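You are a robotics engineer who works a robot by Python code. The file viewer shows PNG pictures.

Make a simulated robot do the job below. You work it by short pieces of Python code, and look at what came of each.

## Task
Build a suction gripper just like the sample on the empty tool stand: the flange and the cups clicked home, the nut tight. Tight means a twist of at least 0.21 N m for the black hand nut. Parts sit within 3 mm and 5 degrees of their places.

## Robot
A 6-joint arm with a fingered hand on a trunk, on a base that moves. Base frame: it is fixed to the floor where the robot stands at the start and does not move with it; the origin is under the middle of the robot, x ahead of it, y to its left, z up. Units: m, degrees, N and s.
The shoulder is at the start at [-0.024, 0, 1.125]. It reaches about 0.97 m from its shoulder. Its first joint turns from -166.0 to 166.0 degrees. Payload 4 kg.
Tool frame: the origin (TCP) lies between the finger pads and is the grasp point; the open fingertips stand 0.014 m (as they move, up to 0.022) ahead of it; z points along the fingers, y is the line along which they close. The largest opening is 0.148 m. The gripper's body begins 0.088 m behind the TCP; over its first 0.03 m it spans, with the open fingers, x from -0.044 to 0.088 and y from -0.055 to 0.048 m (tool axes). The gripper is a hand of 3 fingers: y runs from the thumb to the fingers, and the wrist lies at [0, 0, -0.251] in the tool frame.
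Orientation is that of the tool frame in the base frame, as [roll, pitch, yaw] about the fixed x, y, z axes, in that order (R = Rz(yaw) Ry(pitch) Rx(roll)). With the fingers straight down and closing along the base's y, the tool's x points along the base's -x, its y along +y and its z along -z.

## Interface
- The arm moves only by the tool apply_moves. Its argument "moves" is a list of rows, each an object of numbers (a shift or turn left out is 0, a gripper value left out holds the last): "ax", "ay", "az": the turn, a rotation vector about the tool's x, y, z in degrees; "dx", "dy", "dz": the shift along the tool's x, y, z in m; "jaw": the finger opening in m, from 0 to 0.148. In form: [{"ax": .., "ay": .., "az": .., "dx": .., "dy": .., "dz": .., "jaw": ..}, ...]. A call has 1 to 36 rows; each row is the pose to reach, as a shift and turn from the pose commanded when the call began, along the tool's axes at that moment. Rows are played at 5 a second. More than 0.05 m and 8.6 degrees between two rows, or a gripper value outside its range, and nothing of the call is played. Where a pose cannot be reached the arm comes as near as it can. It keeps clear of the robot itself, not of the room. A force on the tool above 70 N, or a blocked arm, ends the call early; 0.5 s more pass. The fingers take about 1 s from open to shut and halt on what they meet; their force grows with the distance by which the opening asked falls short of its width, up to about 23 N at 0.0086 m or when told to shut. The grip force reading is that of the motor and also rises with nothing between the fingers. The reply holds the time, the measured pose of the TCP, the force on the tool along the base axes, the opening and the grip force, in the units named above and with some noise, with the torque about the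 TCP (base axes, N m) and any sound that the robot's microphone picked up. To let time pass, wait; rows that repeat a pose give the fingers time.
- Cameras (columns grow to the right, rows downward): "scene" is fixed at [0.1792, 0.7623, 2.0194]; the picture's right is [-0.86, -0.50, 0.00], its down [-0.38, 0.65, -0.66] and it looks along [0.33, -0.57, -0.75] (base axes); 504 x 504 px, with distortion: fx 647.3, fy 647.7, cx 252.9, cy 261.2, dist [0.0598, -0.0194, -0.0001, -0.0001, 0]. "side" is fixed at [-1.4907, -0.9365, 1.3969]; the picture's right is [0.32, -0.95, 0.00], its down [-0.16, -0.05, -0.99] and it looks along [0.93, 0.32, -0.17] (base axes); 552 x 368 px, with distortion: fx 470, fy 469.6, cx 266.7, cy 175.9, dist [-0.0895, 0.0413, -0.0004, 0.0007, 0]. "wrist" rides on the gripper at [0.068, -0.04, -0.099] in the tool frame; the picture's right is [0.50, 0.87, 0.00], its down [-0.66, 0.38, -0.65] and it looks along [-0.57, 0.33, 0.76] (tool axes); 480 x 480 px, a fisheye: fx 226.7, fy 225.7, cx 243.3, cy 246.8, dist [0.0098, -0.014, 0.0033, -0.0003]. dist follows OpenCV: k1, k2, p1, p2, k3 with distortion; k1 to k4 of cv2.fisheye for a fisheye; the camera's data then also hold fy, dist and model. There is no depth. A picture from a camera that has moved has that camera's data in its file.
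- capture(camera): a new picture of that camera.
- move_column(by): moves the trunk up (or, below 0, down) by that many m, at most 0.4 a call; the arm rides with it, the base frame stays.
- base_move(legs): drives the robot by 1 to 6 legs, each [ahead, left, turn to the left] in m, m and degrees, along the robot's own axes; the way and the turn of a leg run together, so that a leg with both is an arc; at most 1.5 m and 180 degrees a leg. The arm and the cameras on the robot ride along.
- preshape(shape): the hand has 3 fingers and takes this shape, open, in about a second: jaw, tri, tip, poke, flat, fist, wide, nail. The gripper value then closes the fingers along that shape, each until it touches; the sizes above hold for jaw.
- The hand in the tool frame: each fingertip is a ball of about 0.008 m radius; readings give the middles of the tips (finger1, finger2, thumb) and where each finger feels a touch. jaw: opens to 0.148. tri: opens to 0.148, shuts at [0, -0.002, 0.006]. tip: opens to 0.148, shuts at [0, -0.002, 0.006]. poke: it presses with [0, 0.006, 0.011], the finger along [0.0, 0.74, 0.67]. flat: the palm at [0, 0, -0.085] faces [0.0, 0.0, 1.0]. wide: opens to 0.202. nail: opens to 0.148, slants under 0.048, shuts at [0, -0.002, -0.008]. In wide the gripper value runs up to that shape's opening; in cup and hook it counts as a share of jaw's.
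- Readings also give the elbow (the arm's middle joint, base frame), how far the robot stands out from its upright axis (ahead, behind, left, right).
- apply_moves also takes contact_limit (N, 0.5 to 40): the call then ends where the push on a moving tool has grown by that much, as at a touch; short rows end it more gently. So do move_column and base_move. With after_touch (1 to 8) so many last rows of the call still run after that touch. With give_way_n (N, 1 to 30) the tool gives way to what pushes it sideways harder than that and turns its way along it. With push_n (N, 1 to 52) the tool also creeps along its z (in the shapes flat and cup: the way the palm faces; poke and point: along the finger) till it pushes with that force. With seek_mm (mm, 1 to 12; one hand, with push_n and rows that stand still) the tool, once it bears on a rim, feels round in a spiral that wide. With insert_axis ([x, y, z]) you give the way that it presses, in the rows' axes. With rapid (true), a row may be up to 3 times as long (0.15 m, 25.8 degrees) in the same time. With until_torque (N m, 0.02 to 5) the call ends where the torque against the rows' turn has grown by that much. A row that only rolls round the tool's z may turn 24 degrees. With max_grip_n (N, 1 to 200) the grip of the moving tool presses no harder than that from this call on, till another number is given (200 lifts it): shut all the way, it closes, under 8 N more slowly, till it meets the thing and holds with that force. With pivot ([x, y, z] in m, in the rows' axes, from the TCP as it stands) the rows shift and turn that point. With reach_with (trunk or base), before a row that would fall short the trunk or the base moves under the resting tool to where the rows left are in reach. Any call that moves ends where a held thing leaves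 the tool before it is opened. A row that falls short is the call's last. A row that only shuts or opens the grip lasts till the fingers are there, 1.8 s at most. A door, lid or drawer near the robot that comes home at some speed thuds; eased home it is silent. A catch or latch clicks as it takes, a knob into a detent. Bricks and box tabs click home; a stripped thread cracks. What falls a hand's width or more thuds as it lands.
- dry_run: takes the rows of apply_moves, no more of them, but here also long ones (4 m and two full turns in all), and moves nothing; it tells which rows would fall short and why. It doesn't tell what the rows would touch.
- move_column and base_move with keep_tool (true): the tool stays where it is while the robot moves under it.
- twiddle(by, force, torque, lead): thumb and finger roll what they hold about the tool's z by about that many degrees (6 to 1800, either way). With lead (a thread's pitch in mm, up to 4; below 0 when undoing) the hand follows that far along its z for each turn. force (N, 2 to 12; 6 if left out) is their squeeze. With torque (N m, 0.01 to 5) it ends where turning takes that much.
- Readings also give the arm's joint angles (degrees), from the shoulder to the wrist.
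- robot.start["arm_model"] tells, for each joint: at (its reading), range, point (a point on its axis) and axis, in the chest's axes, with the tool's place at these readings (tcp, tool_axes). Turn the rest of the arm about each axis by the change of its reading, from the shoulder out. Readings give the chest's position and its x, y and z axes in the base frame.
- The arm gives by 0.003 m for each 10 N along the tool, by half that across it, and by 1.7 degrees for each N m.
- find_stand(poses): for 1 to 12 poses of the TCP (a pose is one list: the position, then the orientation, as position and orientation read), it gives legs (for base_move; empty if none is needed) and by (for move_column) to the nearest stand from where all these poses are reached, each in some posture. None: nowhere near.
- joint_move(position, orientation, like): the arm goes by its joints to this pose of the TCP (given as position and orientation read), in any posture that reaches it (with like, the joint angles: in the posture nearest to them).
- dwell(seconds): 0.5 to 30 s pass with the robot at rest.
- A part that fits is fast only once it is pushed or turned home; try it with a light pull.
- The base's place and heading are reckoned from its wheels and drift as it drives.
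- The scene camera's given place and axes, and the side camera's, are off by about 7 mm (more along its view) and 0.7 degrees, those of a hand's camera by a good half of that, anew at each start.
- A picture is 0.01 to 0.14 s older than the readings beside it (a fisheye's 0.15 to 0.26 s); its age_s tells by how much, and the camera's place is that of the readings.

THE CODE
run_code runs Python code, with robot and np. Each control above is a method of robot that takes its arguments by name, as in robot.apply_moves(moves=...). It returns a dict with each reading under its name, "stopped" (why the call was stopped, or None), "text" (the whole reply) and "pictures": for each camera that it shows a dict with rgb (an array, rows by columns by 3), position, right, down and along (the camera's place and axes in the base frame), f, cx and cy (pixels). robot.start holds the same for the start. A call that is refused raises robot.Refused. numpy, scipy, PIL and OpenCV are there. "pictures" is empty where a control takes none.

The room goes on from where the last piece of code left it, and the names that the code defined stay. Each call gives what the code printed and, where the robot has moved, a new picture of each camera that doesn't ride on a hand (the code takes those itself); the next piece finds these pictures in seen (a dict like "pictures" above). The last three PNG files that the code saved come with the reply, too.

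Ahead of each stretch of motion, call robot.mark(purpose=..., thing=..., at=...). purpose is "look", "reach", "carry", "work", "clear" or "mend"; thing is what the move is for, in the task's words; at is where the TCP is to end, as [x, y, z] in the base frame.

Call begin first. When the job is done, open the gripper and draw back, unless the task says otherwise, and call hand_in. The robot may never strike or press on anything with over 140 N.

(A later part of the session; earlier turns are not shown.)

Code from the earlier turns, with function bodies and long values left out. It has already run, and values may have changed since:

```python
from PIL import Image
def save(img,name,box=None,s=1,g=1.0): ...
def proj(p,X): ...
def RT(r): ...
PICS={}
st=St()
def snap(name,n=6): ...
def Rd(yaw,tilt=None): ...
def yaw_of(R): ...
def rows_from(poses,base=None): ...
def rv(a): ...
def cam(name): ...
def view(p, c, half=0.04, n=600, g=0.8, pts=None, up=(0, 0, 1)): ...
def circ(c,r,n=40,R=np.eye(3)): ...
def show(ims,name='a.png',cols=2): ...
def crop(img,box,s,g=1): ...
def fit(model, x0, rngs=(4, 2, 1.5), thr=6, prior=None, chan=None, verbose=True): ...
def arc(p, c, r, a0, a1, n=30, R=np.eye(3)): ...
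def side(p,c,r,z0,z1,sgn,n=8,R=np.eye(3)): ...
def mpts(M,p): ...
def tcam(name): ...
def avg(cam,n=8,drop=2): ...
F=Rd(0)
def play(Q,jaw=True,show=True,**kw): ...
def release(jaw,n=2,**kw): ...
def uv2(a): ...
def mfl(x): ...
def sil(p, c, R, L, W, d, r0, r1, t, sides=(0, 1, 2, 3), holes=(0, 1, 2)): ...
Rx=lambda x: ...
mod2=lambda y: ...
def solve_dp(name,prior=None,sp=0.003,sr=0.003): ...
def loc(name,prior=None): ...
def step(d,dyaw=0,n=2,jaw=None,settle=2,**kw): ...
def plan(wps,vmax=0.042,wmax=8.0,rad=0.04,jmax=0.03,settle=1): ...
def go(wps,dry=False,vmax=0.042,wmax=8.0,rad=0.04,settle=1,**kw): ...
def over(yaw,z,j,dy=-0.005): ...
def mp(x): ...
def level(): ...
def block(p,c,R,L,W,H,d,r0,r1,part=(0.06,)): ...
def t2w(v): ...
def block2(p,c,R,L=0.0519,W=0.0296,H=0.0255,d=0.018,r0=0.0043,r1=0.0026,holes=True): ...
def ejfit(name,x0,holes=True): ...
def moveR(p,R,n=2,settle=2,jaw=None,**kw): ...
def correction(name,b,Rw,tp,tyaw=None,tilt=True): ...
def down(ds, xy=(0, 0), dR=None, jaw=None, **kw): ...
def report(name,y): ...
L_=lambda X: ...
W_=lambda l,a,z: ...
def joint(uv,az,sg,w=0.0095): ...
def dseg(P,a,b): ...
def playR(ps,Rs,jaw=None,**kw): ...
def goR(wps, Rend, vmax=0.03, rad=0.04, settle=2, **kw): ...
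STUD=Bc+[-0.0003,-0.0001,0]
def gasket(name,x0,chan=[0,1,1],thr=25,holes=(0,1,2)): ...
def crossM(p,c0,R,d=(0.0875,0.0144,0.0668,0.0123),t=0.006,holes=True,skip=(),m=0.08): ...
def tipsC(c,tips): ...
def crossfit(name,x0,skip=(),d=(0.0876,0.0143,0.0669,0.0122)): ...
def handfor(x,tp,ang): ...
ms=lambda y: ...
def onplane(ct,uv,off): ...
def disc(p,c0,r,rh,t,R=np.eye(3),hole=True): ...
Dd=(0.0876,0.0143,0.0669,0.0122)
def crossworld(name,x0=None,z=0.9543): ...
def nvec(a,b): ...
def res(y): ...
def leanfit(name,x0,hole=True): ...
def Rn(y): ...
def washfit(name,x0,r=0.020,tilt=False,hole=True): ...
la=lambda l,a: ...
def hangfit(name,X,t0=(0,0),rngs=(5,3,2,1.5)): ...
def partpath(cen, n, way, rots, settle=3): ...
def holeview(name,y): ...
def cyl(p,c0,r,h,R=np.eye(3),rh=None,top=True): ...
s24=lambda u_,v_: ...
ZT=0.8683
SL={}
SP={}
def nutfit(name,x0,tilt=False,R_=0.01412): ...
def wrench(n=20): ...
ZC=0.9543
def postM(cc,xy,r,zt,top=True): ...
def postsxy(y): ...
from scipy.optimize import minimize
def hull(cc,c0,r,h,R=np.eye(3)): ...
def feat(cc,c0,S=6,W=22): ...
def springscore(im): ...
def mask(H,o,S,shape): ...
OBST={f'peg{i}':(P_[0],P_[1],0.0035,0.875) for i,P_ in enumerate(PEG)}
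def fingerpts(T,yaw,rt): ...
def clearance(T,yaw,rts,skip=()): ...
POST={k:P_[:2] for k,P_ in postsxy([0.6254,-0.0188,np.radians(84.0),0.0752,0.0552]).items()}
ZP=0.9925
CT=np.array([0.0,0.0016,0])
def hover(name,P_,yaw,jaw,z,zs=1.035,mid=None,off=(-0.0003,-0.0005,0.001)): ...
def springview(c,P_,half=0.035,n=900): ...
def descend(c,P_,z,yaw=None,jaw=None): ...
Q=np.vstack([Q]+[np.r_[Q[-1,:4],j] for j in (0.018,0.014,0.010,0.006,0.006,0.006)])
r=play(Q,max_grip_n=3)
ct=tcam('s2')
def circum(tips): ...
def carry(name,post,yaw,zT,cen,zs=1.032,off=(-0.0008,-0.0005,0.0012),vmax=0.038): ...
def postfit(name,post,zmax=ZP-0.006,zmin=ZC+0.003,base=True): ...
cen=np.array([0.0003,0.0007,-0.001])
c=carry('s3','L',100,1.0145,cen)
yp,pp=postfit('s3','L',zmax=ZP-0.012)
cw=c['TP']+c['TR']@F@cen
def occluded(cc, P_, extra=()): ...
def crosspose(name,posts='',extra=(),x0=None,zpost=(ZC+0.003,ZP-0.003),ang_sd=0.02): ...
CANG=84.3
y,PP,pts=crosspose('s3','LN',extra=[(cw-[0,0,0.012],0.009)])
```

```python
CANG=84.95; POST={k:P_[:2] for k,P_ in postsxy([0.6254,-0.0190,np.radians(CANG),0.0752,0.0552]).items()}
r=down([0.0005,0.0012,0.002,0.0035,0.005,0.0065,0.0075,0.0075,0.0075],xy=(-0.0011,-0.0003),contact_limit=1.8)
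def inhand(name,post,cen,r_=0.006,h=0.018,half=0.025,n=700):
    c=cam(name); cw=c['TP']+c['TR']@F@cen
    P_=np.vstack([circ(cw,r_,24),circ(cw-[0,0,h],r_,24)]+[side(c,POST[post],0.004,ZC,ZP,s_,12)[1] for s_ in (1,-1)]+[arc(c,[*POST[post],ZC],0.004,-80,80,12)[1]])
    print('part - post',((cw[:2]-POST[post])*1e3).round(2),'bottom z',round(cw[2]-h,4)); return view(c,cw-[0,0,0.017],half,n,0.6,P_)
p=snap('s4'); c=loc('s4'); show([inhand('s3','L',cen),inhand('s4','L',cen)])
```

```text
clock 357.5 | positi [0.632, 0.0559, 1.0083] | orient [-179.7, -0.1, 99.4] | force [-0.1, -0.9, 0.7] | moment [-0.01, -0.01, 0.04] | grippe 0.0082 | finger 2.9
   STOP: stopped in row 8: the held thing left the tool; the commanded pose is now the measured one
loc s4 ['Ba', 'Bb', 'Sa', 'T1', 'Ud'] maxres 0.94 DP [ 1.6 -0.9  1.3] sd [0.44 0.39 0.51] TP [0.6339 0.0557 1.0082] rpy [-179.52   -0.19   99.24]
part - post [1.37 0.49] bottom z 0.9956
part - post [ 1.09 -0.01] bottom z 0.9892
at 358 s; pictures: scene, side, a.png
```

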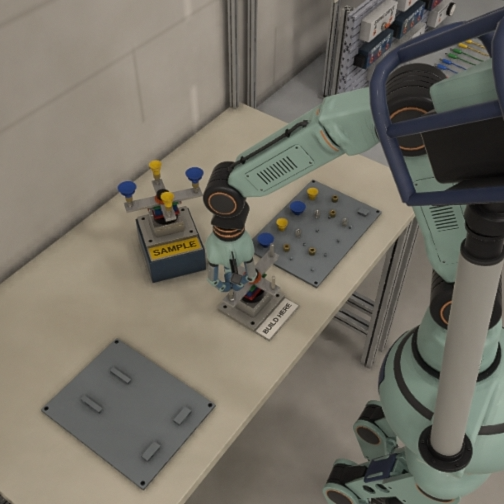

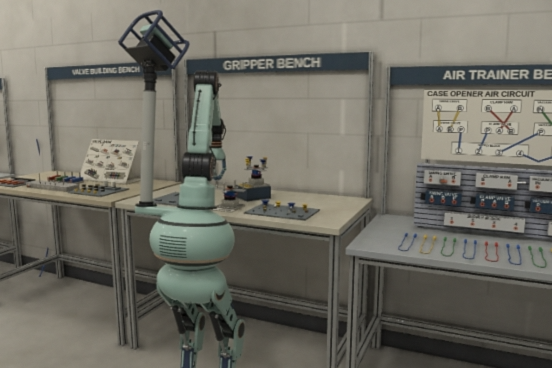

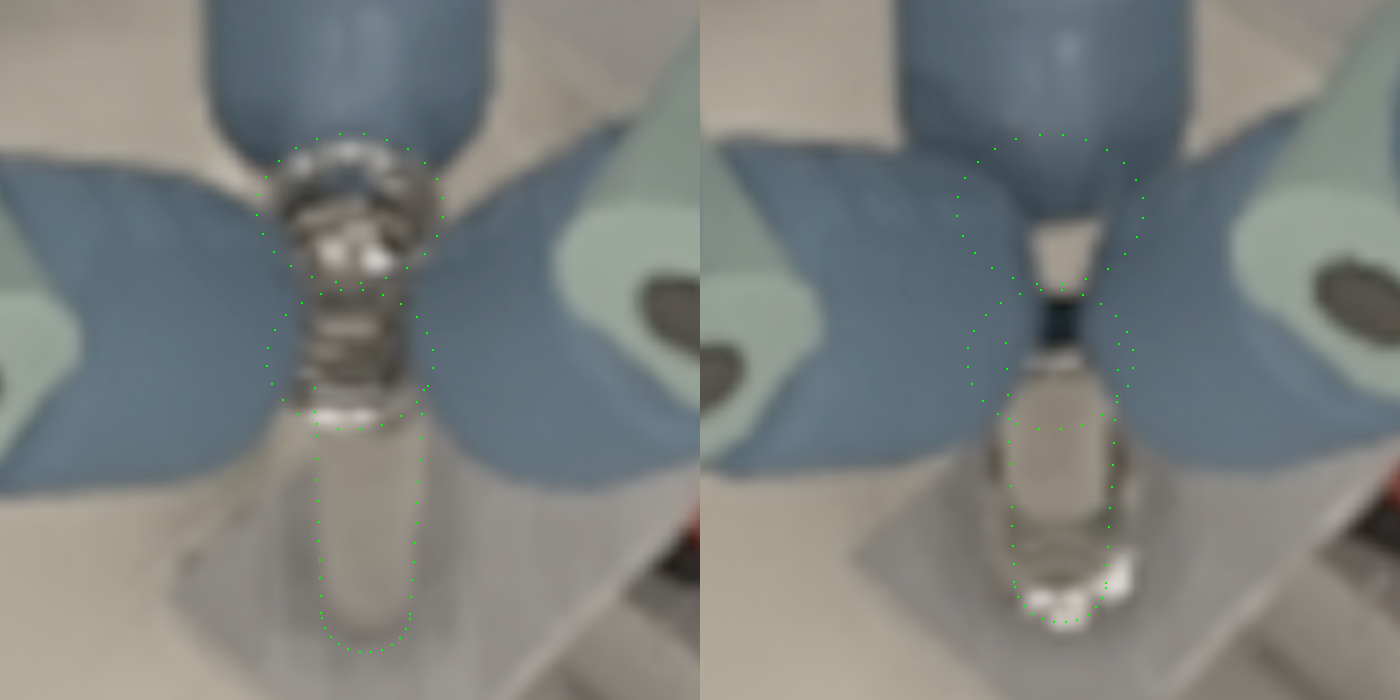

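```python
del OBST['sp1']
for k in ('sp2','sp3','sp4'):
    P_=SP[k]; print(k,[(y_,round(clearance([P_[0],P_[1],0.8838],y_,(0.012,0.016,0.0195),(k,))[0]*1e3)) for y_ in range(0,120,10)])
c=cam('s4'); Image.fromarray(view(c,np.r_[POST['L'],0.965],0.02,700,0.6,np.vstack([circ([*POST['L'],ZC],0.006,24),circ([*POST['L'],ZC+0.018],0.006,24)]))).save('a.png')
s=avg('scene',6); Image.fromarray(crop(s['rgb'],(205,250,295,320),10,0.8)).save('b.png')
```

```text
sp2 [(0, 0), (10, -6), (20, -9), (30, -9), (40, -8), (50, -4), (60, 0), (70, 2), (80, 4), (90, 8), (100, 10), (110, 6)]
sp3 [(0, -2), (10, -2), (20, -5), (30, -9), (40, -9), (50, -9), (60, -9), (70, -6), (80, 0), (90, 0), (100, -1), (110, -1)]
sp4 [(0, -1), (10, 0), (20, 2), (30, 1), (40, -1), (50, -3), (60, -5), (70, -6), (80, -6), (90, -6), (100, -5), (110, -3)]
at 358 s; pictures: a.png, b.png
```

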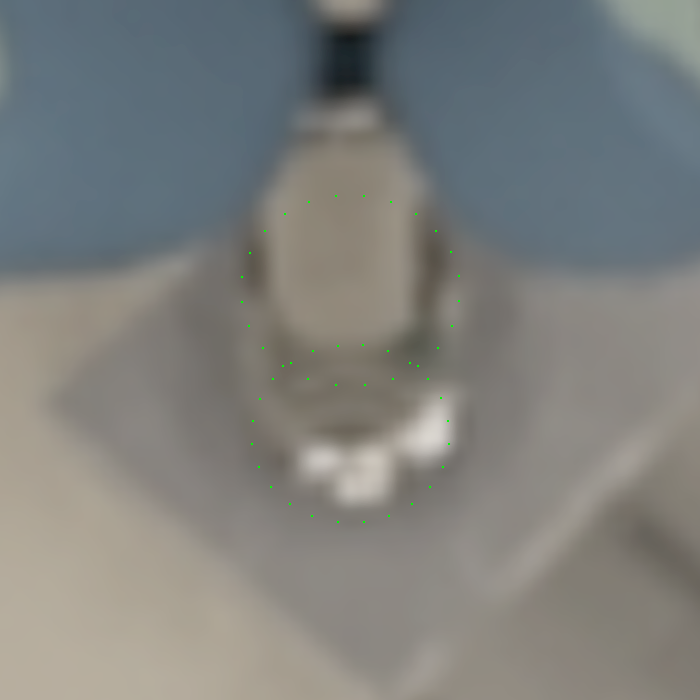

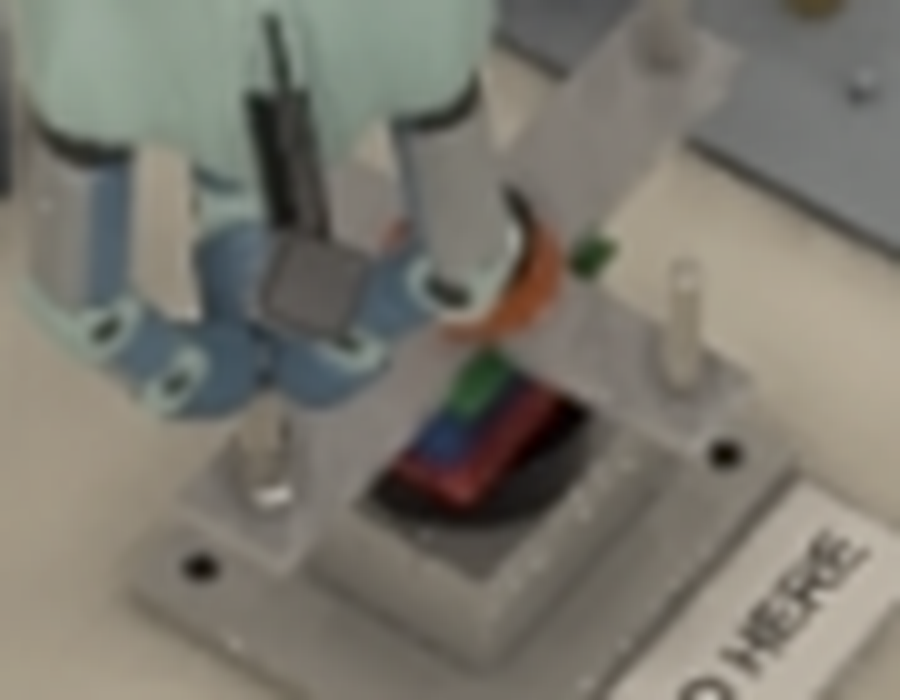

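```python
def best(k,skip=()):
    P_=SP.get(k,SL.get(k)); z=0.8838 if k in SP else 0.8828; rts=(0.012,0.016,0.0195) if k in SP else (0.014,0.018,0.0215)
    o=[(clearance([P_[0],P_[1],z],y_,rts,(k,*skip)),y_) for y_ in range(0,120,3)]; o.sort(key=lambda t:-t[0][0]); return round(o[0][0][0]*1e3,1),o[0][0][1],o[0][1]
for k in ('sp2','sp3','sp4','sl1','sl2','sl3','sl4'): print(k,best(k))
print('sp3 without sl2',best('sp3',('sl2',)),'without sl2,b2',best('sp3',('sl2','b2')),' without b2',best('sp3',('b2',)))
print('sp4 without sl2',best('sp4',('sl2',)))
print('sl2 without sp4',best('sl2',('sp4',)),'without sp3',best('sl2',('sp3',)),'without both',best('sl2',('sp3','sp4')))
```

```text
sp2 (np.float64(9.8), 'sl4', 99)
sp3 (np.float64(1.6), 'peg7', 84)
sp4 (np.float64(2.3), 'sl2', 21)
sl1 (np.float64(20.6), 'sl2', 102)
sl2 (np.float64(0.9), 'peg7', 42)
sl3 (np.float64(12.1), 'peg1', 57)
sl4 (np.float64(10.0), 'y1', 114)
sp3 without sl2 (np.float64(1.8), 'b2', 9) without sl2,b2 (np.float64(13.9), 'peg7', 45)  without b2 (np.float64(11.3), 'peg7', 54)
sp4 without sl2 (np.float64(2.7), 'peg3', 21)
sl2 without sp4 (np.float64(0.9), 'peg7', 42) without sp3 (np.float64(1.6), 'peg7', 45) without both (np.float64(3.0), 'peg7', 51)
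at 358 s; pictures: none, as the robot has not moved
```

```python
st.cmd=RT(st.r); st.yaw=99.4; st.jaw=0.008
CT=np.array([0.0,0.001,0])
robot.mark(purpose='reach',thing='spring',at=[float(SP['sp2'][0]),float(SP['sp2'][1]),0.884])
c=hover('s5',SP['sp2'],99,0.022,0.905,zs=1.028); print(circum(st.r['fingertips']))
def springfit(c,P_):
    f=feat(c,P_-[0,0,0.009],S=5,W=30); s_=springscore(f[0])
    cost=lambda y:-(mask(hull(c,[y[0]/1e3,y[1]/1e3,ZT+0.018],0.006,0.018),f[1],f[2],s_.shape)*s_).sum()
    o=minimize(cost,P_[:2]*1e3,method='Nelder-Mead',options=dict(initial_simplex=P_[:2]*1e3+np.array([[0,0],[1,0],[0,1]]),xatol=0.02,fatol=0.5))
    print('spring seen - map',(o.x-P_[:2]*1e3).round(2)); return np.r_[o.x/1e3,P_[2]]
X=springfit(c,SP['sp2']); Image.fromarray(springview(c,X)).save('a.png')
```

```text
clock 360.5 | positi [0.6313, -0.2535, 0.9058] | orient [179.7, -0.1, 98.8] | force [1.1, 0.5, -0.3] | moment [0.03, 0.01, 0.01] | grippe 0.0218 | finger 0.1
    {'mean force': [-0.18, -0.15, -0.37]}
loc s5 ['T1', 'T3'] maxres 0.02 DP [ 0.2 -0.3 -0.9] sd [0.56 0.38 0.33] TP [ 0.6314 -0.2546  0.9042] rpy [179.89  -0.01  98.74]
(array([0.0001, 0.0002]), np.float64(0.018974859682513213), np.float64(-0.006533333333333335))
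spring seen - map [ 0.02 -1.98]
at 361 s; pictures: scene, side, a.png
```

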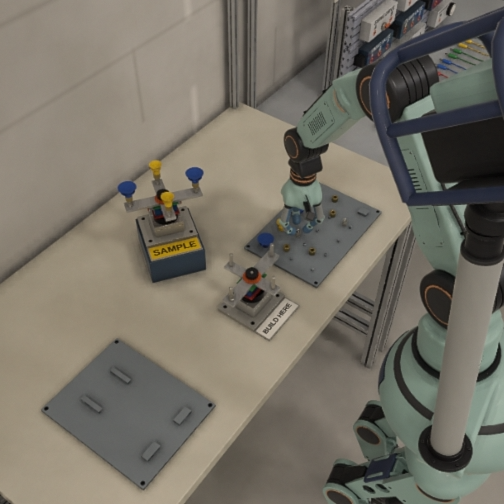

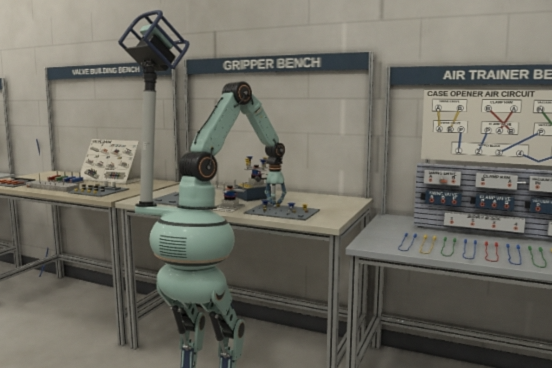

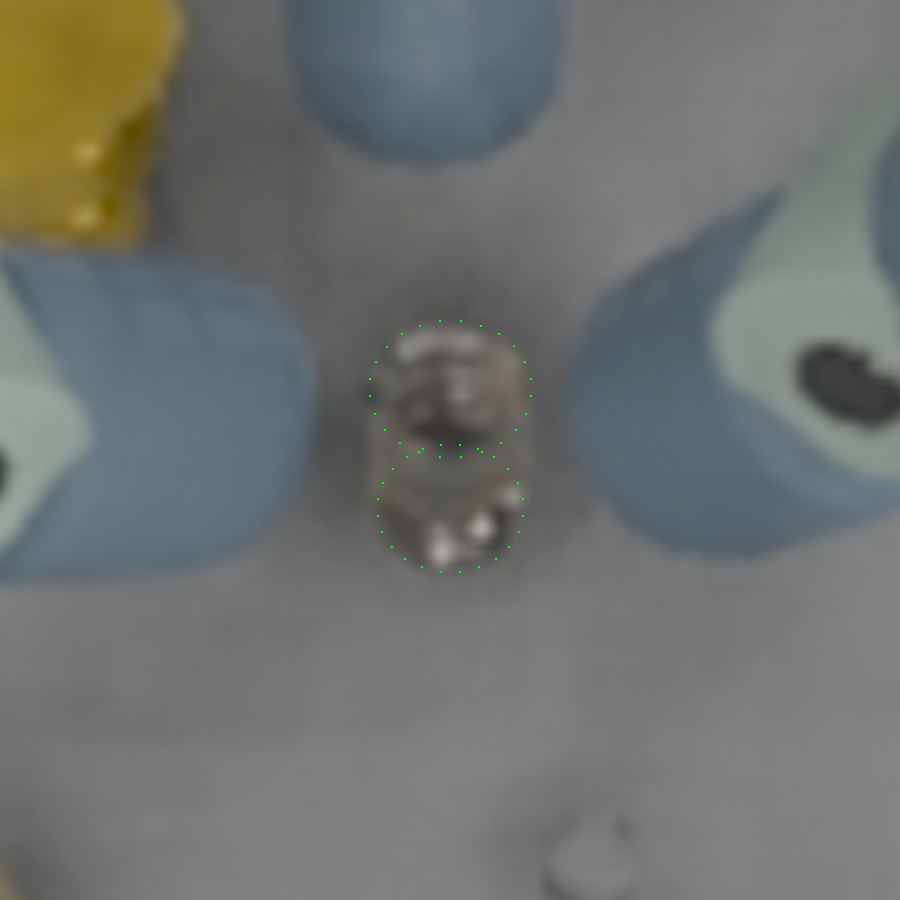

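```python
CT=np.array([0.0,0.0005,0])
def pick(name,c,X,z,js,grip,yaw=None):
    Q=descend(c,X,z,yaw); Q=np.vstack([Q]+[np.r_[Q[-1,:4],j] for j in js])
    r=play(Q,max_grip_n=grip); print(circum(r['fingertips'])); p=snap(name); c2=loc(name)
    ok=r['stopped'] is None and all(t is not None for t in r.get('touch',[None])); return c2,ok
c,ok=pick('s6',c,X,0.884,(0.018,0.014,0.010,0.006,0.006,0.006),3)
cen=np.r_[circum(st.r['fingertips'])[0],0.8863-c['TP'][2]]; print(ok,cen)
ims=[springview(tcam('s6'),cen,0.025,700)]
if ok:
    del OBST['sp2']
    robot.mark(purpose='carry',thing='spring',at=[float(POST['F'][0]),float(POST['F'][1]),1.003])
    c=carry('s7','F',92,ZP+0.003+0.018-cen[2],cen,off=(-0.0015,-0.0005,0.0012)); print(circum(st.r['fingertips']))
    y,PP,pts=crosspose('s7','FN',extra=[(c['TP']-[0,0,0.012],0.009)]); ims+=[springview(tcam('s7'),cen,0.025,700),inhand('s7','F',cen),view(c,[0.66,-0.02,0.96],0.075,700,0.6,pts)]
show(ims)
```

```text
clock 363.5 | positi [0.6294, -0.2549, 0.8865] | orient [179.7, -0.1, 98.8] | force [0.6, 0.1, -0.7] | moment [0.01, 0.02, -0.04] | grippe 0.0116 | finger 2.8
    {'mean force': [-0.04, 0.05, -0.08], 'touch': [[0.0057, 0.0023, 0.0048], [-0.0061, 0.003, 0.0057], [0.0008, -0.0063, 0.0063]]}
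(array([ 0., -0.]), np.float64(0.012519273920039053), np.float64(-0.0052))
loc s6 ['T3'] maxres 0.01 DP [ 1.4 -0.1 -0.8] sd [1.14 2.61 1.37] TP [ 0.6304 -0.2529  0.8848] rpy [179.74  -0.04  98.84]
True [ 0.     -0.      0.0015]
clock 366.8 | positi [0.6813, -0.024, 1.0129] | orient [179.8, 0.1, 92.0] | force [-0.3, -0.4, 0.1] | moment [-0.01, 0.0, 0.01] | grippe 0.0115 | finger 2.3
    {'mean force': [0.01, -0.22, -0.23], 'touch': [[0.0062, 0.0012, 0.0055], [-0.0069, 0.0033, 0.0047], [-0.0005, -0.0058, 0.0051]]}
loc s7 ['Bb', 'Bc', 'Sa', 'Sb', 'Sd', 'T1', 'T4'] maxres 0.82 DP [-2.  -0.7  0.2] sd [0.23 0.24 0.21] TP [ 0.6802 -0.0245  1.0124] rpy [179.65  -0.2   92.1 ]
(array([-0.0005,  0.0003]), np.float64(0.012201899689794557), np.float64(-0.0053))
fit n 142 med|r| 0.3 inl 0.78 [ 0.6252 -0.0197  1.4793]
cross [-0.19 -0.95] 84.76
part - post [-0.15 -0.64] bottom z 0.9959
at 367 s; pictures: scene, side, a.png
```

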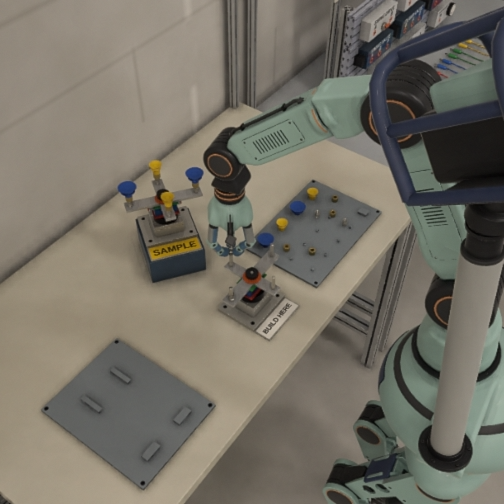

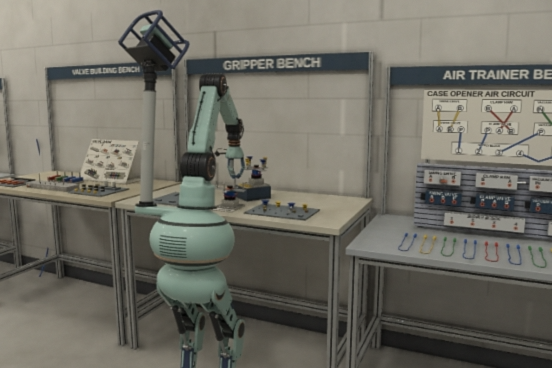

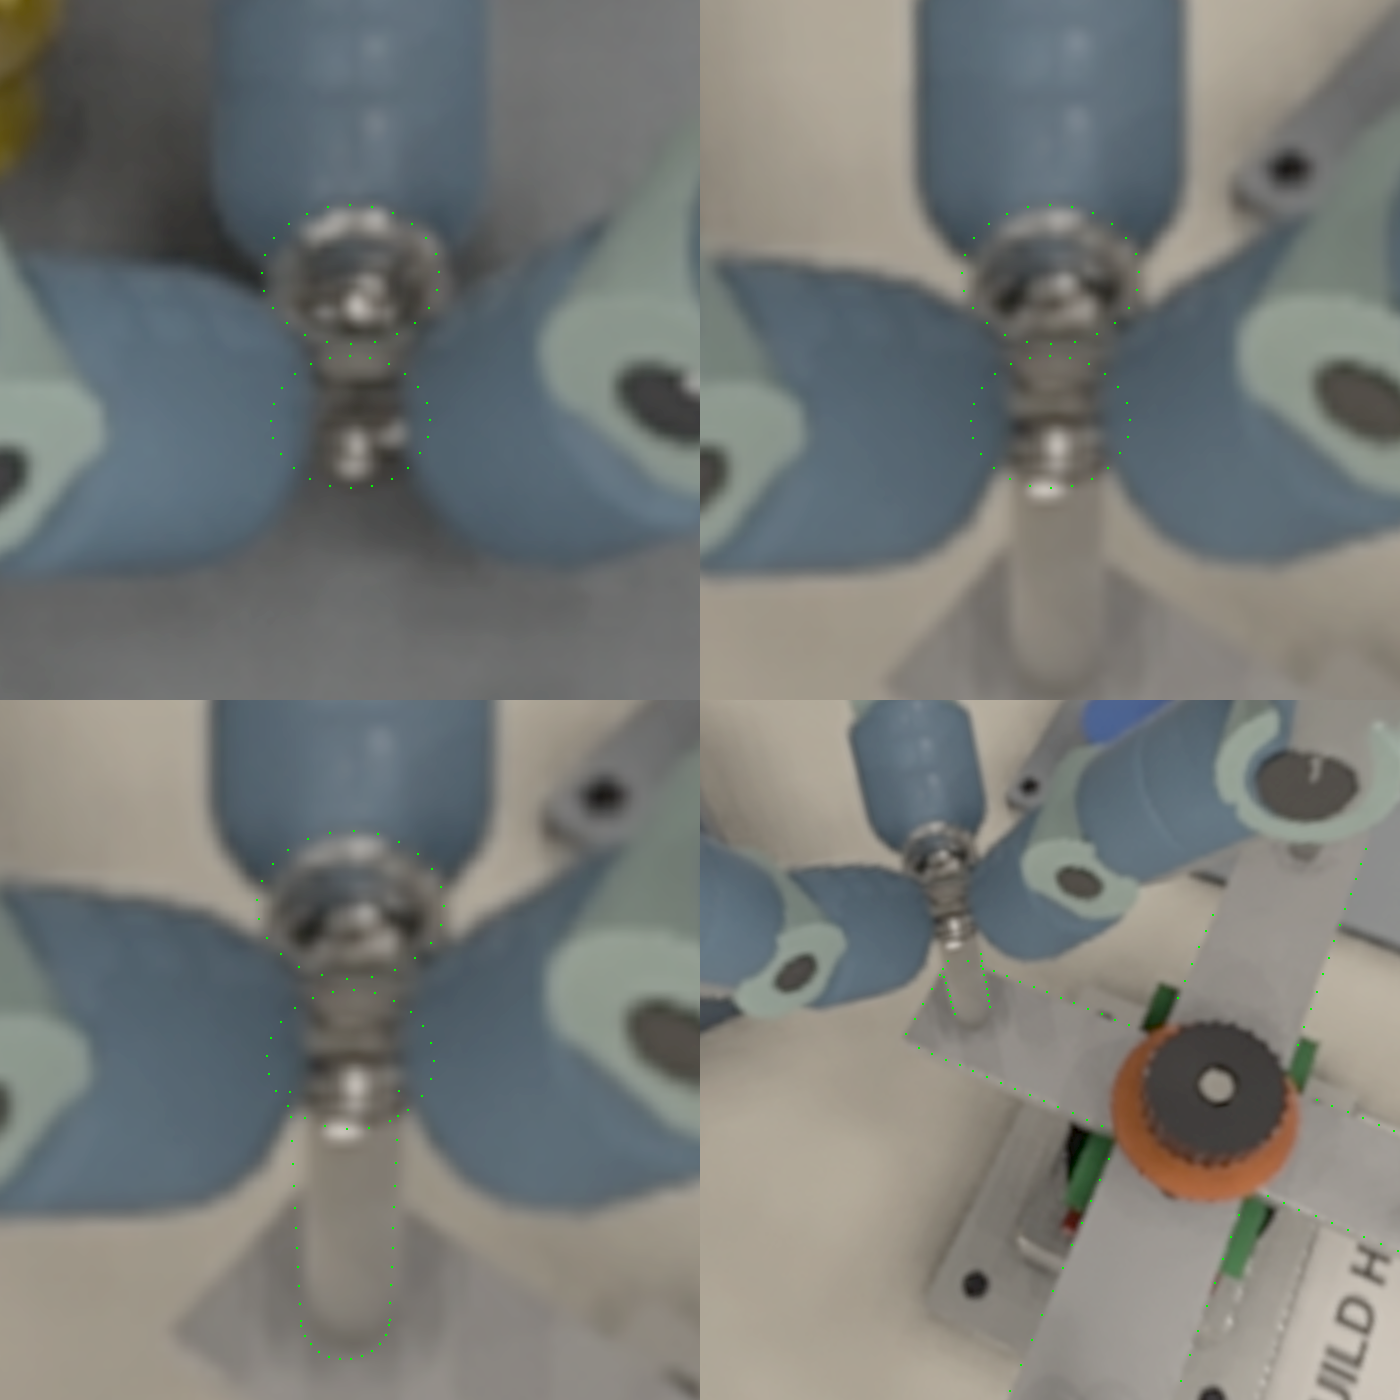

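```python
r=down([0.001,0.002,0.0035,0.005,0.007,0.009,0.0105,0.0105,0.0105],xy=(0.0,0.0),contact_limit=1.8)
p=snap('s8'); c=loc('s8'); show([inhand('s7','F',cen),inhand('s8','F',cen)])
```

```text
clock 369.0 | positi [0.68, -0.0243, 1.0027] | orient [179.8, 0.1, 92.0] | force [1.0, 0.2, 0.2] | moment [0.01, -0.03, 0.01] | grippe 0.0113 | finger 2.8
    {'mean force': [-0.05, -0.15, 0.01], 'touch': [[0.0055, 0.0017, 0.0054], [-0.0062, 0.0009, 0.0049], [0.0003, -0.0059, 0.0047]]}
loc s8 ['Bb', 'Bc', 'Sb', 'Sd', 'T1', 'T4'] maxres 0.36 DP [-0.2 -0.2 -1.1] sd [0.21 0.22 0.22] TP [ 0.6798 -0.0247  1.002 ] rpy [179.64  -0.09  92.13]
part - post [-0.15 -0.64] bottom z 0.9959
part - post [-0.57 -0.77] bottom z 0.9855
at 369 s; pictures: scene, side, a.png
```

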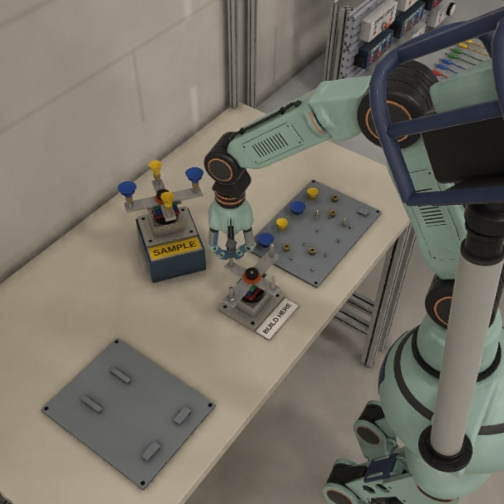

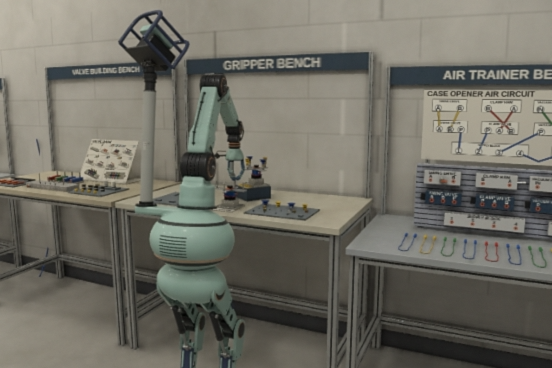

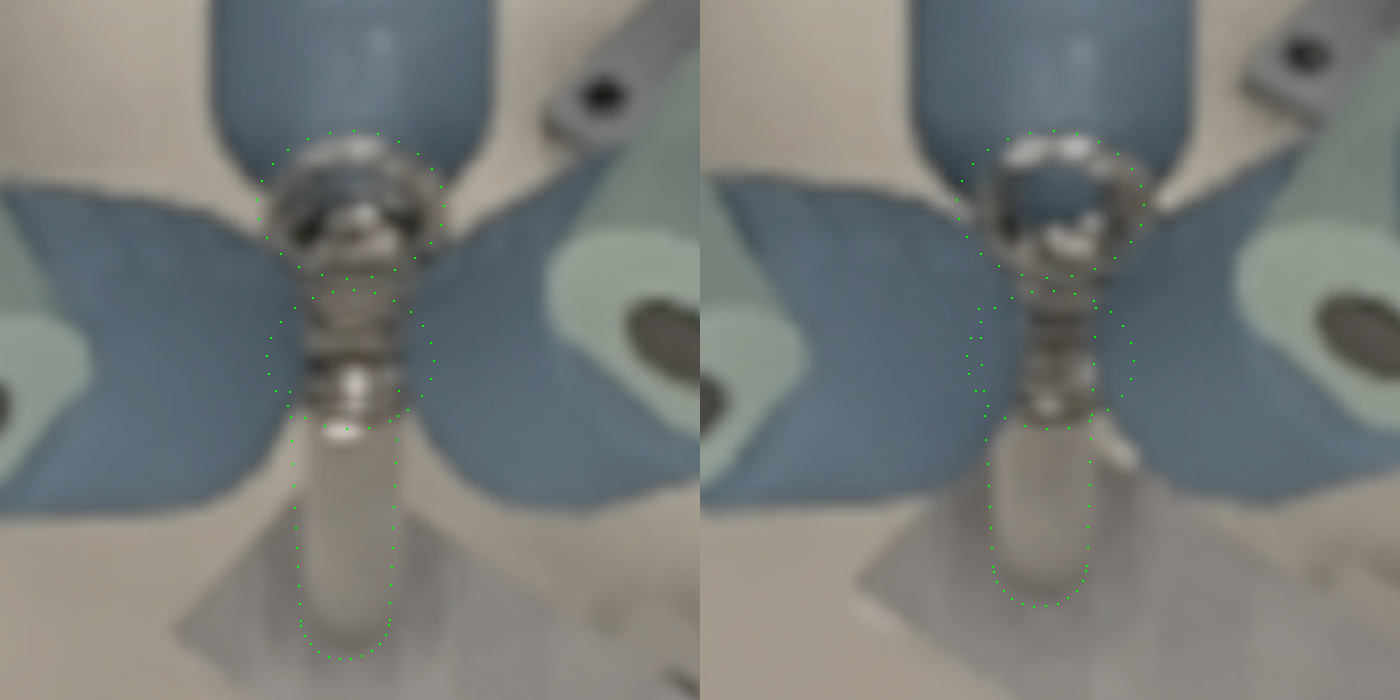

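```python
import inspect
robot.mark(purpose='clear',thing='spring',at=[float(v) for v in st.cmd[0]])
r=release(0.022,n=2)
p=snap('s9',8); c=cam('s9')
im=view(c,np.r_[POST['F'],0.975],0.04,900,0.6)
save(im,'a.png') if 'name' in inspect.signature(save).parameters and list(inspect.signature(save).parameters)[0]!='name' else None
```

```text
clock 370.3 | positi [0.68, -0.0243, 1.0028] | orient [179.8, 0.1, 92.0] | force [-0.2, 1.5, 0.0] | moment [0.0, -0.01, 0.03] | grippe 0.0204 | finger 0.0
    {'mean force': [0.12, -0.01, 0.23]}
at 370 s; pictures: scene, side, a.png
```

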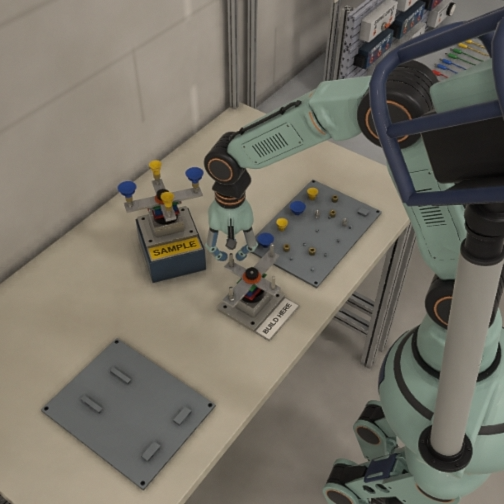

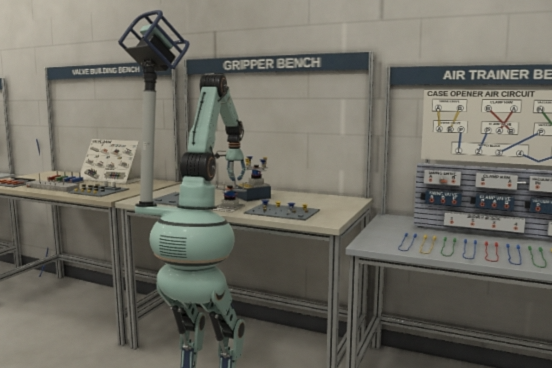

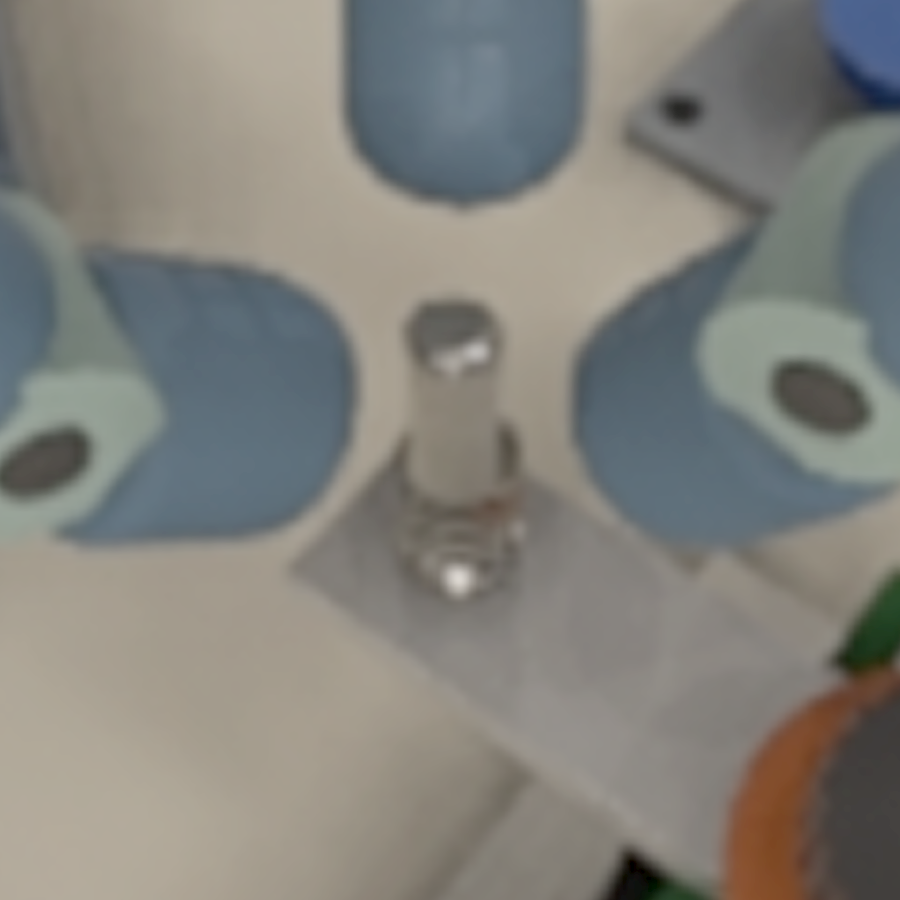

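```python
print(OBST); print(SP,SL)
for k in ['sp3','sp4']:
    P_=SP[k]
    for z in (0.884,0.8855):
        o=[(round(clearance([P_[0],P_[1],z],y_,(0.012,0.016,0.0195),(k,))[0]*1e3,1),clearance([P_[0],P_[1],z],y_,(0.012,0.016,0.0195),(k,))[1],y_) for y_ in range(0,120,6)]
        print(k,z,o)
print(st.r['joint angles'],st.r['fingertips'],circum(st.r['fingertips']))
```

```text
{'peg0': (np.float64(0.5490049669203934), np.float64(-0.17128356219197785), 0.0035, 0.875), 'peg1': (np.float64(0.5424964048168713), np.float64(-0.22836224559527304), 0.0035, 0.875), 'peg2': (np.float64(0.5367960265148286), np.float64(-0.2863684621311864), 0.0035, 0.875), 'peg3': (np.float64(0.5313905718459466), np.float64(-0.3429589810750835), 0.0035, 0.875), 'peg4': (np.float64(0.608468040263302), np.float64(-0.17768180076830037), 0.0035, 0.875), 'peg5': (np.float64(0.6024287541296998), np.float64(-0.23437586432440596), 0.0035, 0.875), 'peg6': (np.float64(0.5962901521487781), np.float64(-0.2910207248448582), 0.0035, 0.875), 'peg7': (np.float64(0.5905202153971173), np.float64(-0.3468272848195897), 0.0035, 0.875), 'sp3': (np.float64(0.6197088554818183), np.float64(-0.33901189284957944), 0.0065, 0.887), 'sp4': (np.float64(0.5477477353811264), np.float64(-0.34544497638940813), 0.0065, 0.887), 'sl1': (np.float64(0.6070745616065641), np.float64(-0.4167924727774146), 0.008, 0.881), 'sl2': (np.float64(0.5880451650275021), np.float64(-0.3630065464457668), 0.008, 0.881), 'sl3': (np.float64(0.5743042213819997), np.float64(-0.21986788812632352), 0.008, 0.881), 'sl4': (np.float64(0.6337182753027581), np.float64(-0.1991386622412515), 0.008, 0.881), 'b1': (np.float64(0.6833587744575074), np.float64(-0.18555957369850773), np.float64(0.020389557347249208), 0.8935), 'y1': (np.float64(0.6771857651953016), np.float64(-0.25389439260534946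), np.float64(0.0144), 0.8935), 'b2': (np.float64(0.6691528632791716), np.float64(-0.3251138870144657), np.float64(0.02032774081305681), 0.8935), 'y2': (np.float64(0.661245397321306), np.float64(-0.39386006360967357), np.float64(0.014392984896448482), 0.8935), 'rest': (0.522, -0.408, 0.014, 0.877)}
{'sp1': array([ 0.5947, -0.169 ,  0.8863]), 'sp2': array([ 0.6298, -0.2527,  0.8863]), 'sp3': array([ 0.6197, -0.339 ,  0.8863]), 'sp4': array([ 0.5477, -0.3454,  0.8863])} {'sl1': array([ 0.6071, -0.4168,  0.8803]), 'sl2': array([ 0.588 , -0.363 ,  0.8803]), 'sl3': array([ 0.5743, -0.2199,  0.8803]), 'sl4': array([ 0.6337, -0.1991,  0.8803])}
sp3 0.884 [(np.float64(-1.9), 'sl2', 0), (np.float64(-2.4), 'sl2', 6), (np.float64(-2.2), 'sl2', 12), (np.float64(-3.7), 'b2', 18), (np.float64(-7.0), 'b2', 24), (np.float64(-8.6), 'b2', 30), (np.float64(-9.0), 'b2', 36), (np.float64(-9.0), 'b2', 42), (np.float64(-9.0), 'b2', 48), (np.float64(-9.0), 'b2', 54), (np.float64(-9.0), 'b2', 60), (np.float64(-7.6), 'b2', 66), (np.float64(-4.5), 'b2', 72), (np.float64(-1.0), 'b2', 78), (np.float64(1.7), 'peg7', 84), (np.float64(0.2), 'peg7', 90), (np.float64(-0.9), 'peg7', 96), (np.float64(-1.4), 'peg7', 102), (np.float64(-1.4), 'peg7', 108), (np.float64(-0.9), 'peg7', 114)]
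sp3 0.8855 [(np.float64(-0.9), 'sl2', 0), (np.float64(-1.3), 'sl2', 6), (np.float64(-1.1), 'sl2', 12), (np.float64(-3.3), 'b2', 18), (np.float64(-6.0), 'b2', 24), (np.float64(-8.5), 'b2', 30), (np.float64(-8.8), 'b2', 36), (np.float64(-9.0), 'b2', 42), (np.float64(-9.0), 'b2', 48), (np.float64(-8.8), 'b2', 54), (np.float64(-8.8), 'b2', 60), (np.float64(-6.6), 'b2', 66), (np.float64(-4.0), 'b2', 72), (np.float64(-0.6), 'b2', 78), (np.float64(2.5), 'peg7', 84), (np.float64(1.2), 'peg7', 90), (np.float64(0.3), 'peg7', 96), (np.float64(-0.2), 'peg7', 102), (np.float64(-0.2), 'peg7', 108), (np.float64(0.1), 'sl2', 114)]
sp4 0.884 [(np.float64(-1.3), 'peg3', 0), (np.float64(-0.2), 'peg3', 6), (np.float64(0.8), 'sl2', 12), (np.float64(1.7), 'sl2', 18), (np.float64(2.3), 'peg3', 24), (np.float64(1.2), 'peg3', 30), (np.float64(-0.0), 'peg3', 36), (np.float64(-1.2), 'peg3', 42), (np.float64(-2.2), 'peg3', 48), (np.float64(-3.5), 'peg3', 54), (np.float64(-4.7), 'peg3', 60), (np.float64(-5.4), 'peg3', 66), (np.float64(-5.5), 'peg3', 72), (np.float64(-5.5), 'peg3', 78), (np.float64(-5.5), 'peg3', 84), (np.float64(-5.5), 'peg3', 90), (np.float64(-5.4), 'peg3', 96), (np.float64(-4.8), 'peg3', 102), (np.float64(-3.7), 'peg3', 108), (np.float64(-2.4), 'peg3', 114)]
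sp4 0.8855 [(np.float64(-0.5), 'peg3', 0), (np.float64(0.5), 'peg3', 6), (np.float64(1.6), 'peg3', 12), (np.float64(2.7), 'sl2', 18), (np.float64(2.9), 'peg3', 24), (np.float64(1.8), 'peg3', 30), (np.float64(0.7), 'peg3', 36), (np.float64(-0.4), 'peg3', 42), (np.float64(-1.4), 'peg3', 48), (np.float64(-2.5), 'peg3', 54), (np.float64(-3.4), 'peg3', 60), (np.float64(-3.9), 'peg3', 66), (np.float64(-4.0), 'peg3', 72), (np.float64(-4.0), 'peg3', 78), (np.float64(-4.0), 'peg3', 84), (np.float64(-4.0), 'peg3', 90), (np.float64(-4.0), 'peg3', 96), (np.float64(-3.5), 'peg3', 102), (np.float64(-2.6), 'peg3', 108), (np.float64(-1.5), 'peg3', 114)]
[-4.6, 15.9, 0.0, 108.0, -0.9, 48.4, 2.8] [[0.0157, 0.0093, 0.0064], [-0.0162, 0.0089, 0.0054], [0.0009, -0.0185, 0.0058]] (array([-0.0001,  0.0001]), np.float64(0.01841939359311132), np.float64(-0.005866666666666667))
at 370 s; pictures: none, as the robot has not moved
```

```python
robot.mark(purpose='reach',thing='spring',at=[float(SP['sp3'][0]),float(SP['sp3'][1]),0.8848])
c=hover('s10',SP['sp3'],84,jaw=0.022,z=0.907,zs=1.028)
X=springfit(c,SP['sp3']); save(springview(c,X,0.045),'a.png')
```

```text
clock 373.4 | positi [0.6194, -0.3405, 0.9076] | orient [-179.9, -0.1, 84.0] | force [0.2, 0.2, 0.5] | moment [0.0, 0.01, 0.0] | grippe 0.021 | finger 0.1
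    {'mean force': [0.25, -0.07, 0.26]}
loc s10 ['T3'] maxres 0.00 DP [-0.7  0.9 -0.6] sd [1.31 2.16 1.81] TP [ 0.6207 -0.3392  0.9067] rpy [-179.8    -0.13   83.94]
spring seen - map [0.53 0.56]
at 373 s; pictures: scene, side, a.png
```

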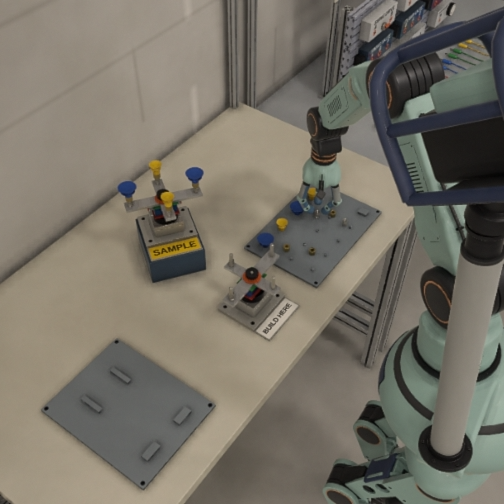

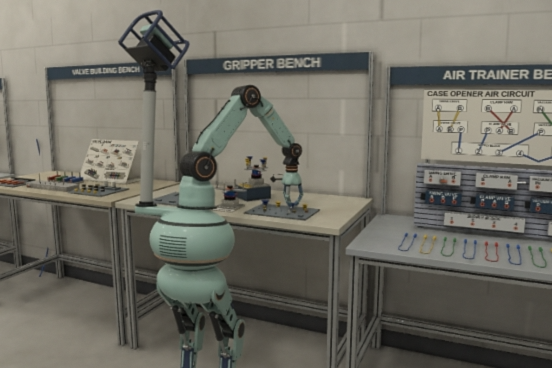

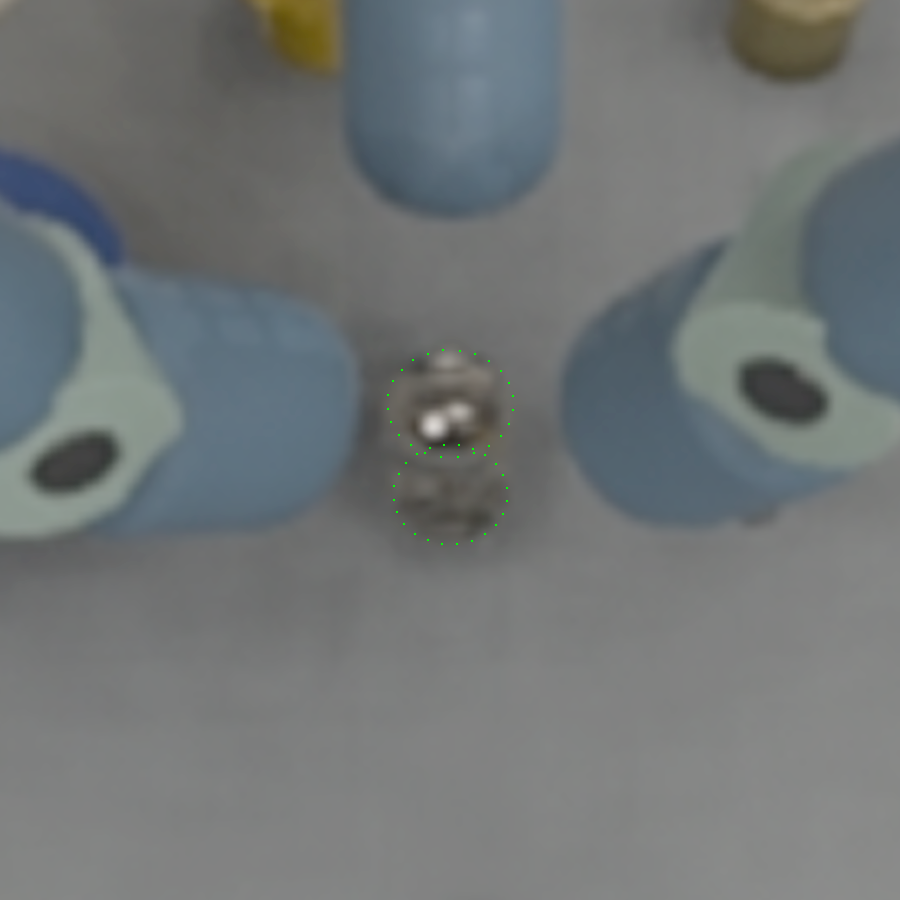

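```python
c,ok=pick('s11',c,X,z=0.8845,js=(0.018,0.014,0.010,0.006,0.006,0.006),grip=3,yaw=None)
print(ok,st.r.get('touch'))
cen=np.r_[circum(st.r['fingertips'])[0],0.8863-c['TP'][2]]; print(cen)
save(springview(c,np.r_[(c['TP']+c['TR']@F@cen)],0.03),'a.png')
```

```text
clock 376.2 | positi [0.62, -0.3398, 0.8856] | orient [-179.9, -0.1, 84.0] | force [0.2, 0.3, -0.3] | moment [0.02, 0.01, 0.05] | grippe 0.012 | finger 3.4
    {'mean force': [-0.04, 0.19, -0.01], 'touch': [[0.0052, 0.004, 0.0052], [-0.0051, 0.0031, 0.0051], [-0.0003, -0.0053, 0.0049]]}
(array([ 0.0005, -0.0002]), np.float64(0.012690595164001657), np.float64(-0.005233333333333333))
loc s11 ['T3'] maxres 0.00 DP [ 0.5  0.8 -1.7] sd [1.39 2.3  1.62] TP [ 0.6208 -0.3393  0.8838] rpy [-179.9     0.     83.96]
True [[0.0052, 0.004, 0.0052], [-0.0051, 0.0031, 0.0051], [-0.0003, -0.0053, 0.0049]]
[ 0.0005 -0.0002  0.0025]
at 376 s; pictures: scene, side, a.png
```

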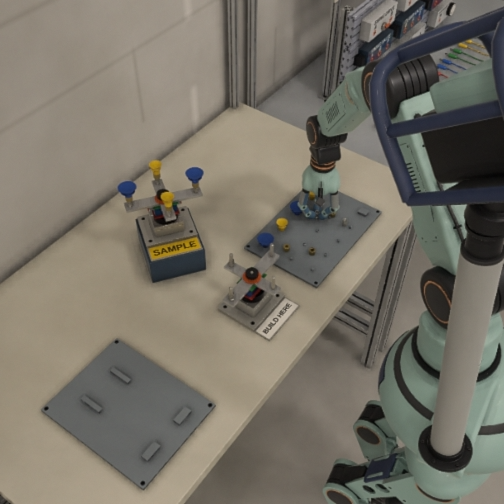

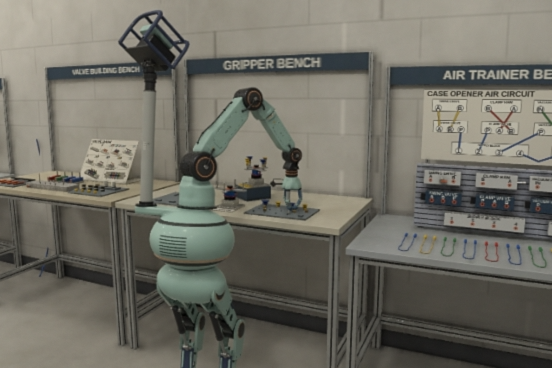

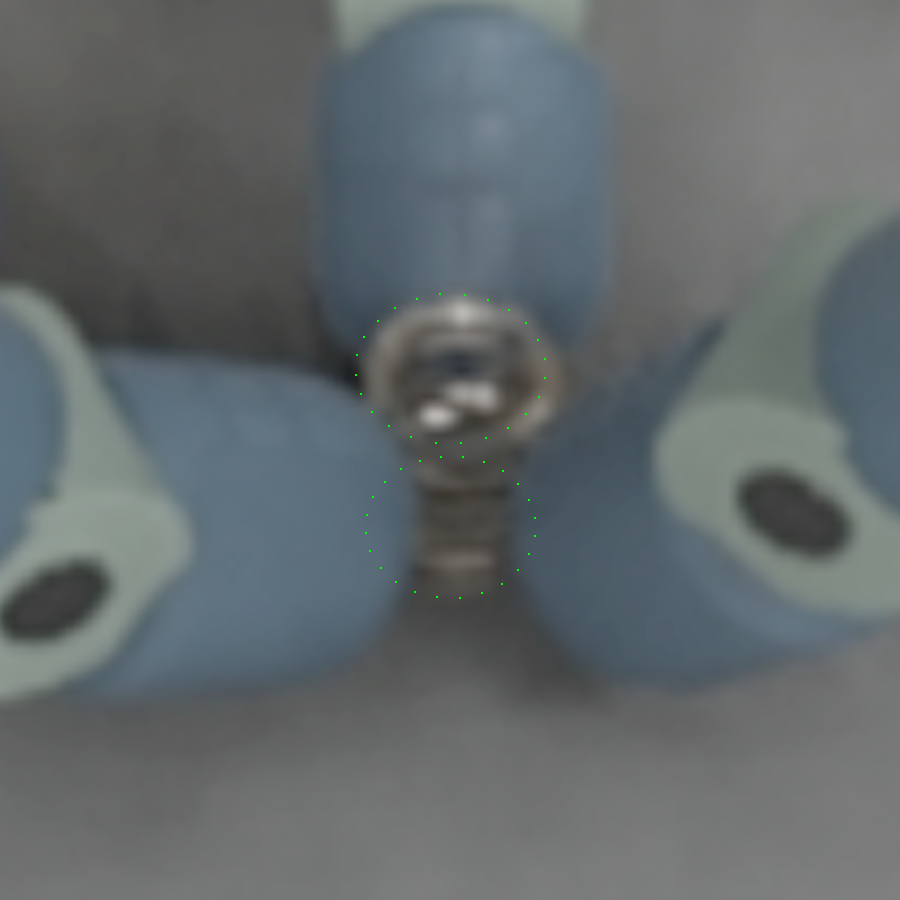

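```python
del OBST['sp3']
zT=ZP+0.003+0.018-cen[2]
robot.mark(purpose='carry',thing='spring',at=[float(POST['N'][0]),float(POST['N'][1]),float(zT-0.011)])
c=carry('s12','N',84,zT,cen,zs=1.032,off=(-0.0012,-0.0005,0.0012))
y,PP,pts=crosspose('s12','N')
print(PP)
show([inhand('s12','N',cen),view(cam('s12'),np.r_[0.60,-0.018,ZC],0.07,700,0.6,pts)])
```

```text
clock 379.9 | positi [0.5708, -0.0158, 1.0119] | orient [-179.9, -0.1, 84.0] | force [0.6, -0.1, -0.6] | moment [0.0, 0.02, -0.02] | grippe 0.0125 | finger 3.1
    {'mean force': [0.47, -0.12, 0.42], 'touch': [[0.0047, 0.0049, 0.0045], [-0.0055, 0.004, 0.0055], [0.0011, -0.005, 0.0048]]}
loc s12 ['Bb', 'Sb', 'T1'] maxres 0.36 DP [-0.4  0.5  0.1] sd [0.3  0.36 0.85] TP [ 0.5703 -0.0151  1.0109] rpy [179.97  -0.24  83.96]
fit n 54 med|r| 0.13 inl 0.83 [ 0.6253 -0.0189  1.4778]
cross [-0.08 -0.08] 84.67
{'L': array([0.6323, 0.056 ]), 'R': array([ 0.6183, -0.0938]), 'F': array([ 0.6803, -0.024 ]), 'N': array([ 0.5704, -0.0138])}
part - post [ 0.16 -0.5 ] bottom z 0.9954
at 380 s; pictures: scene, side, a.png
```

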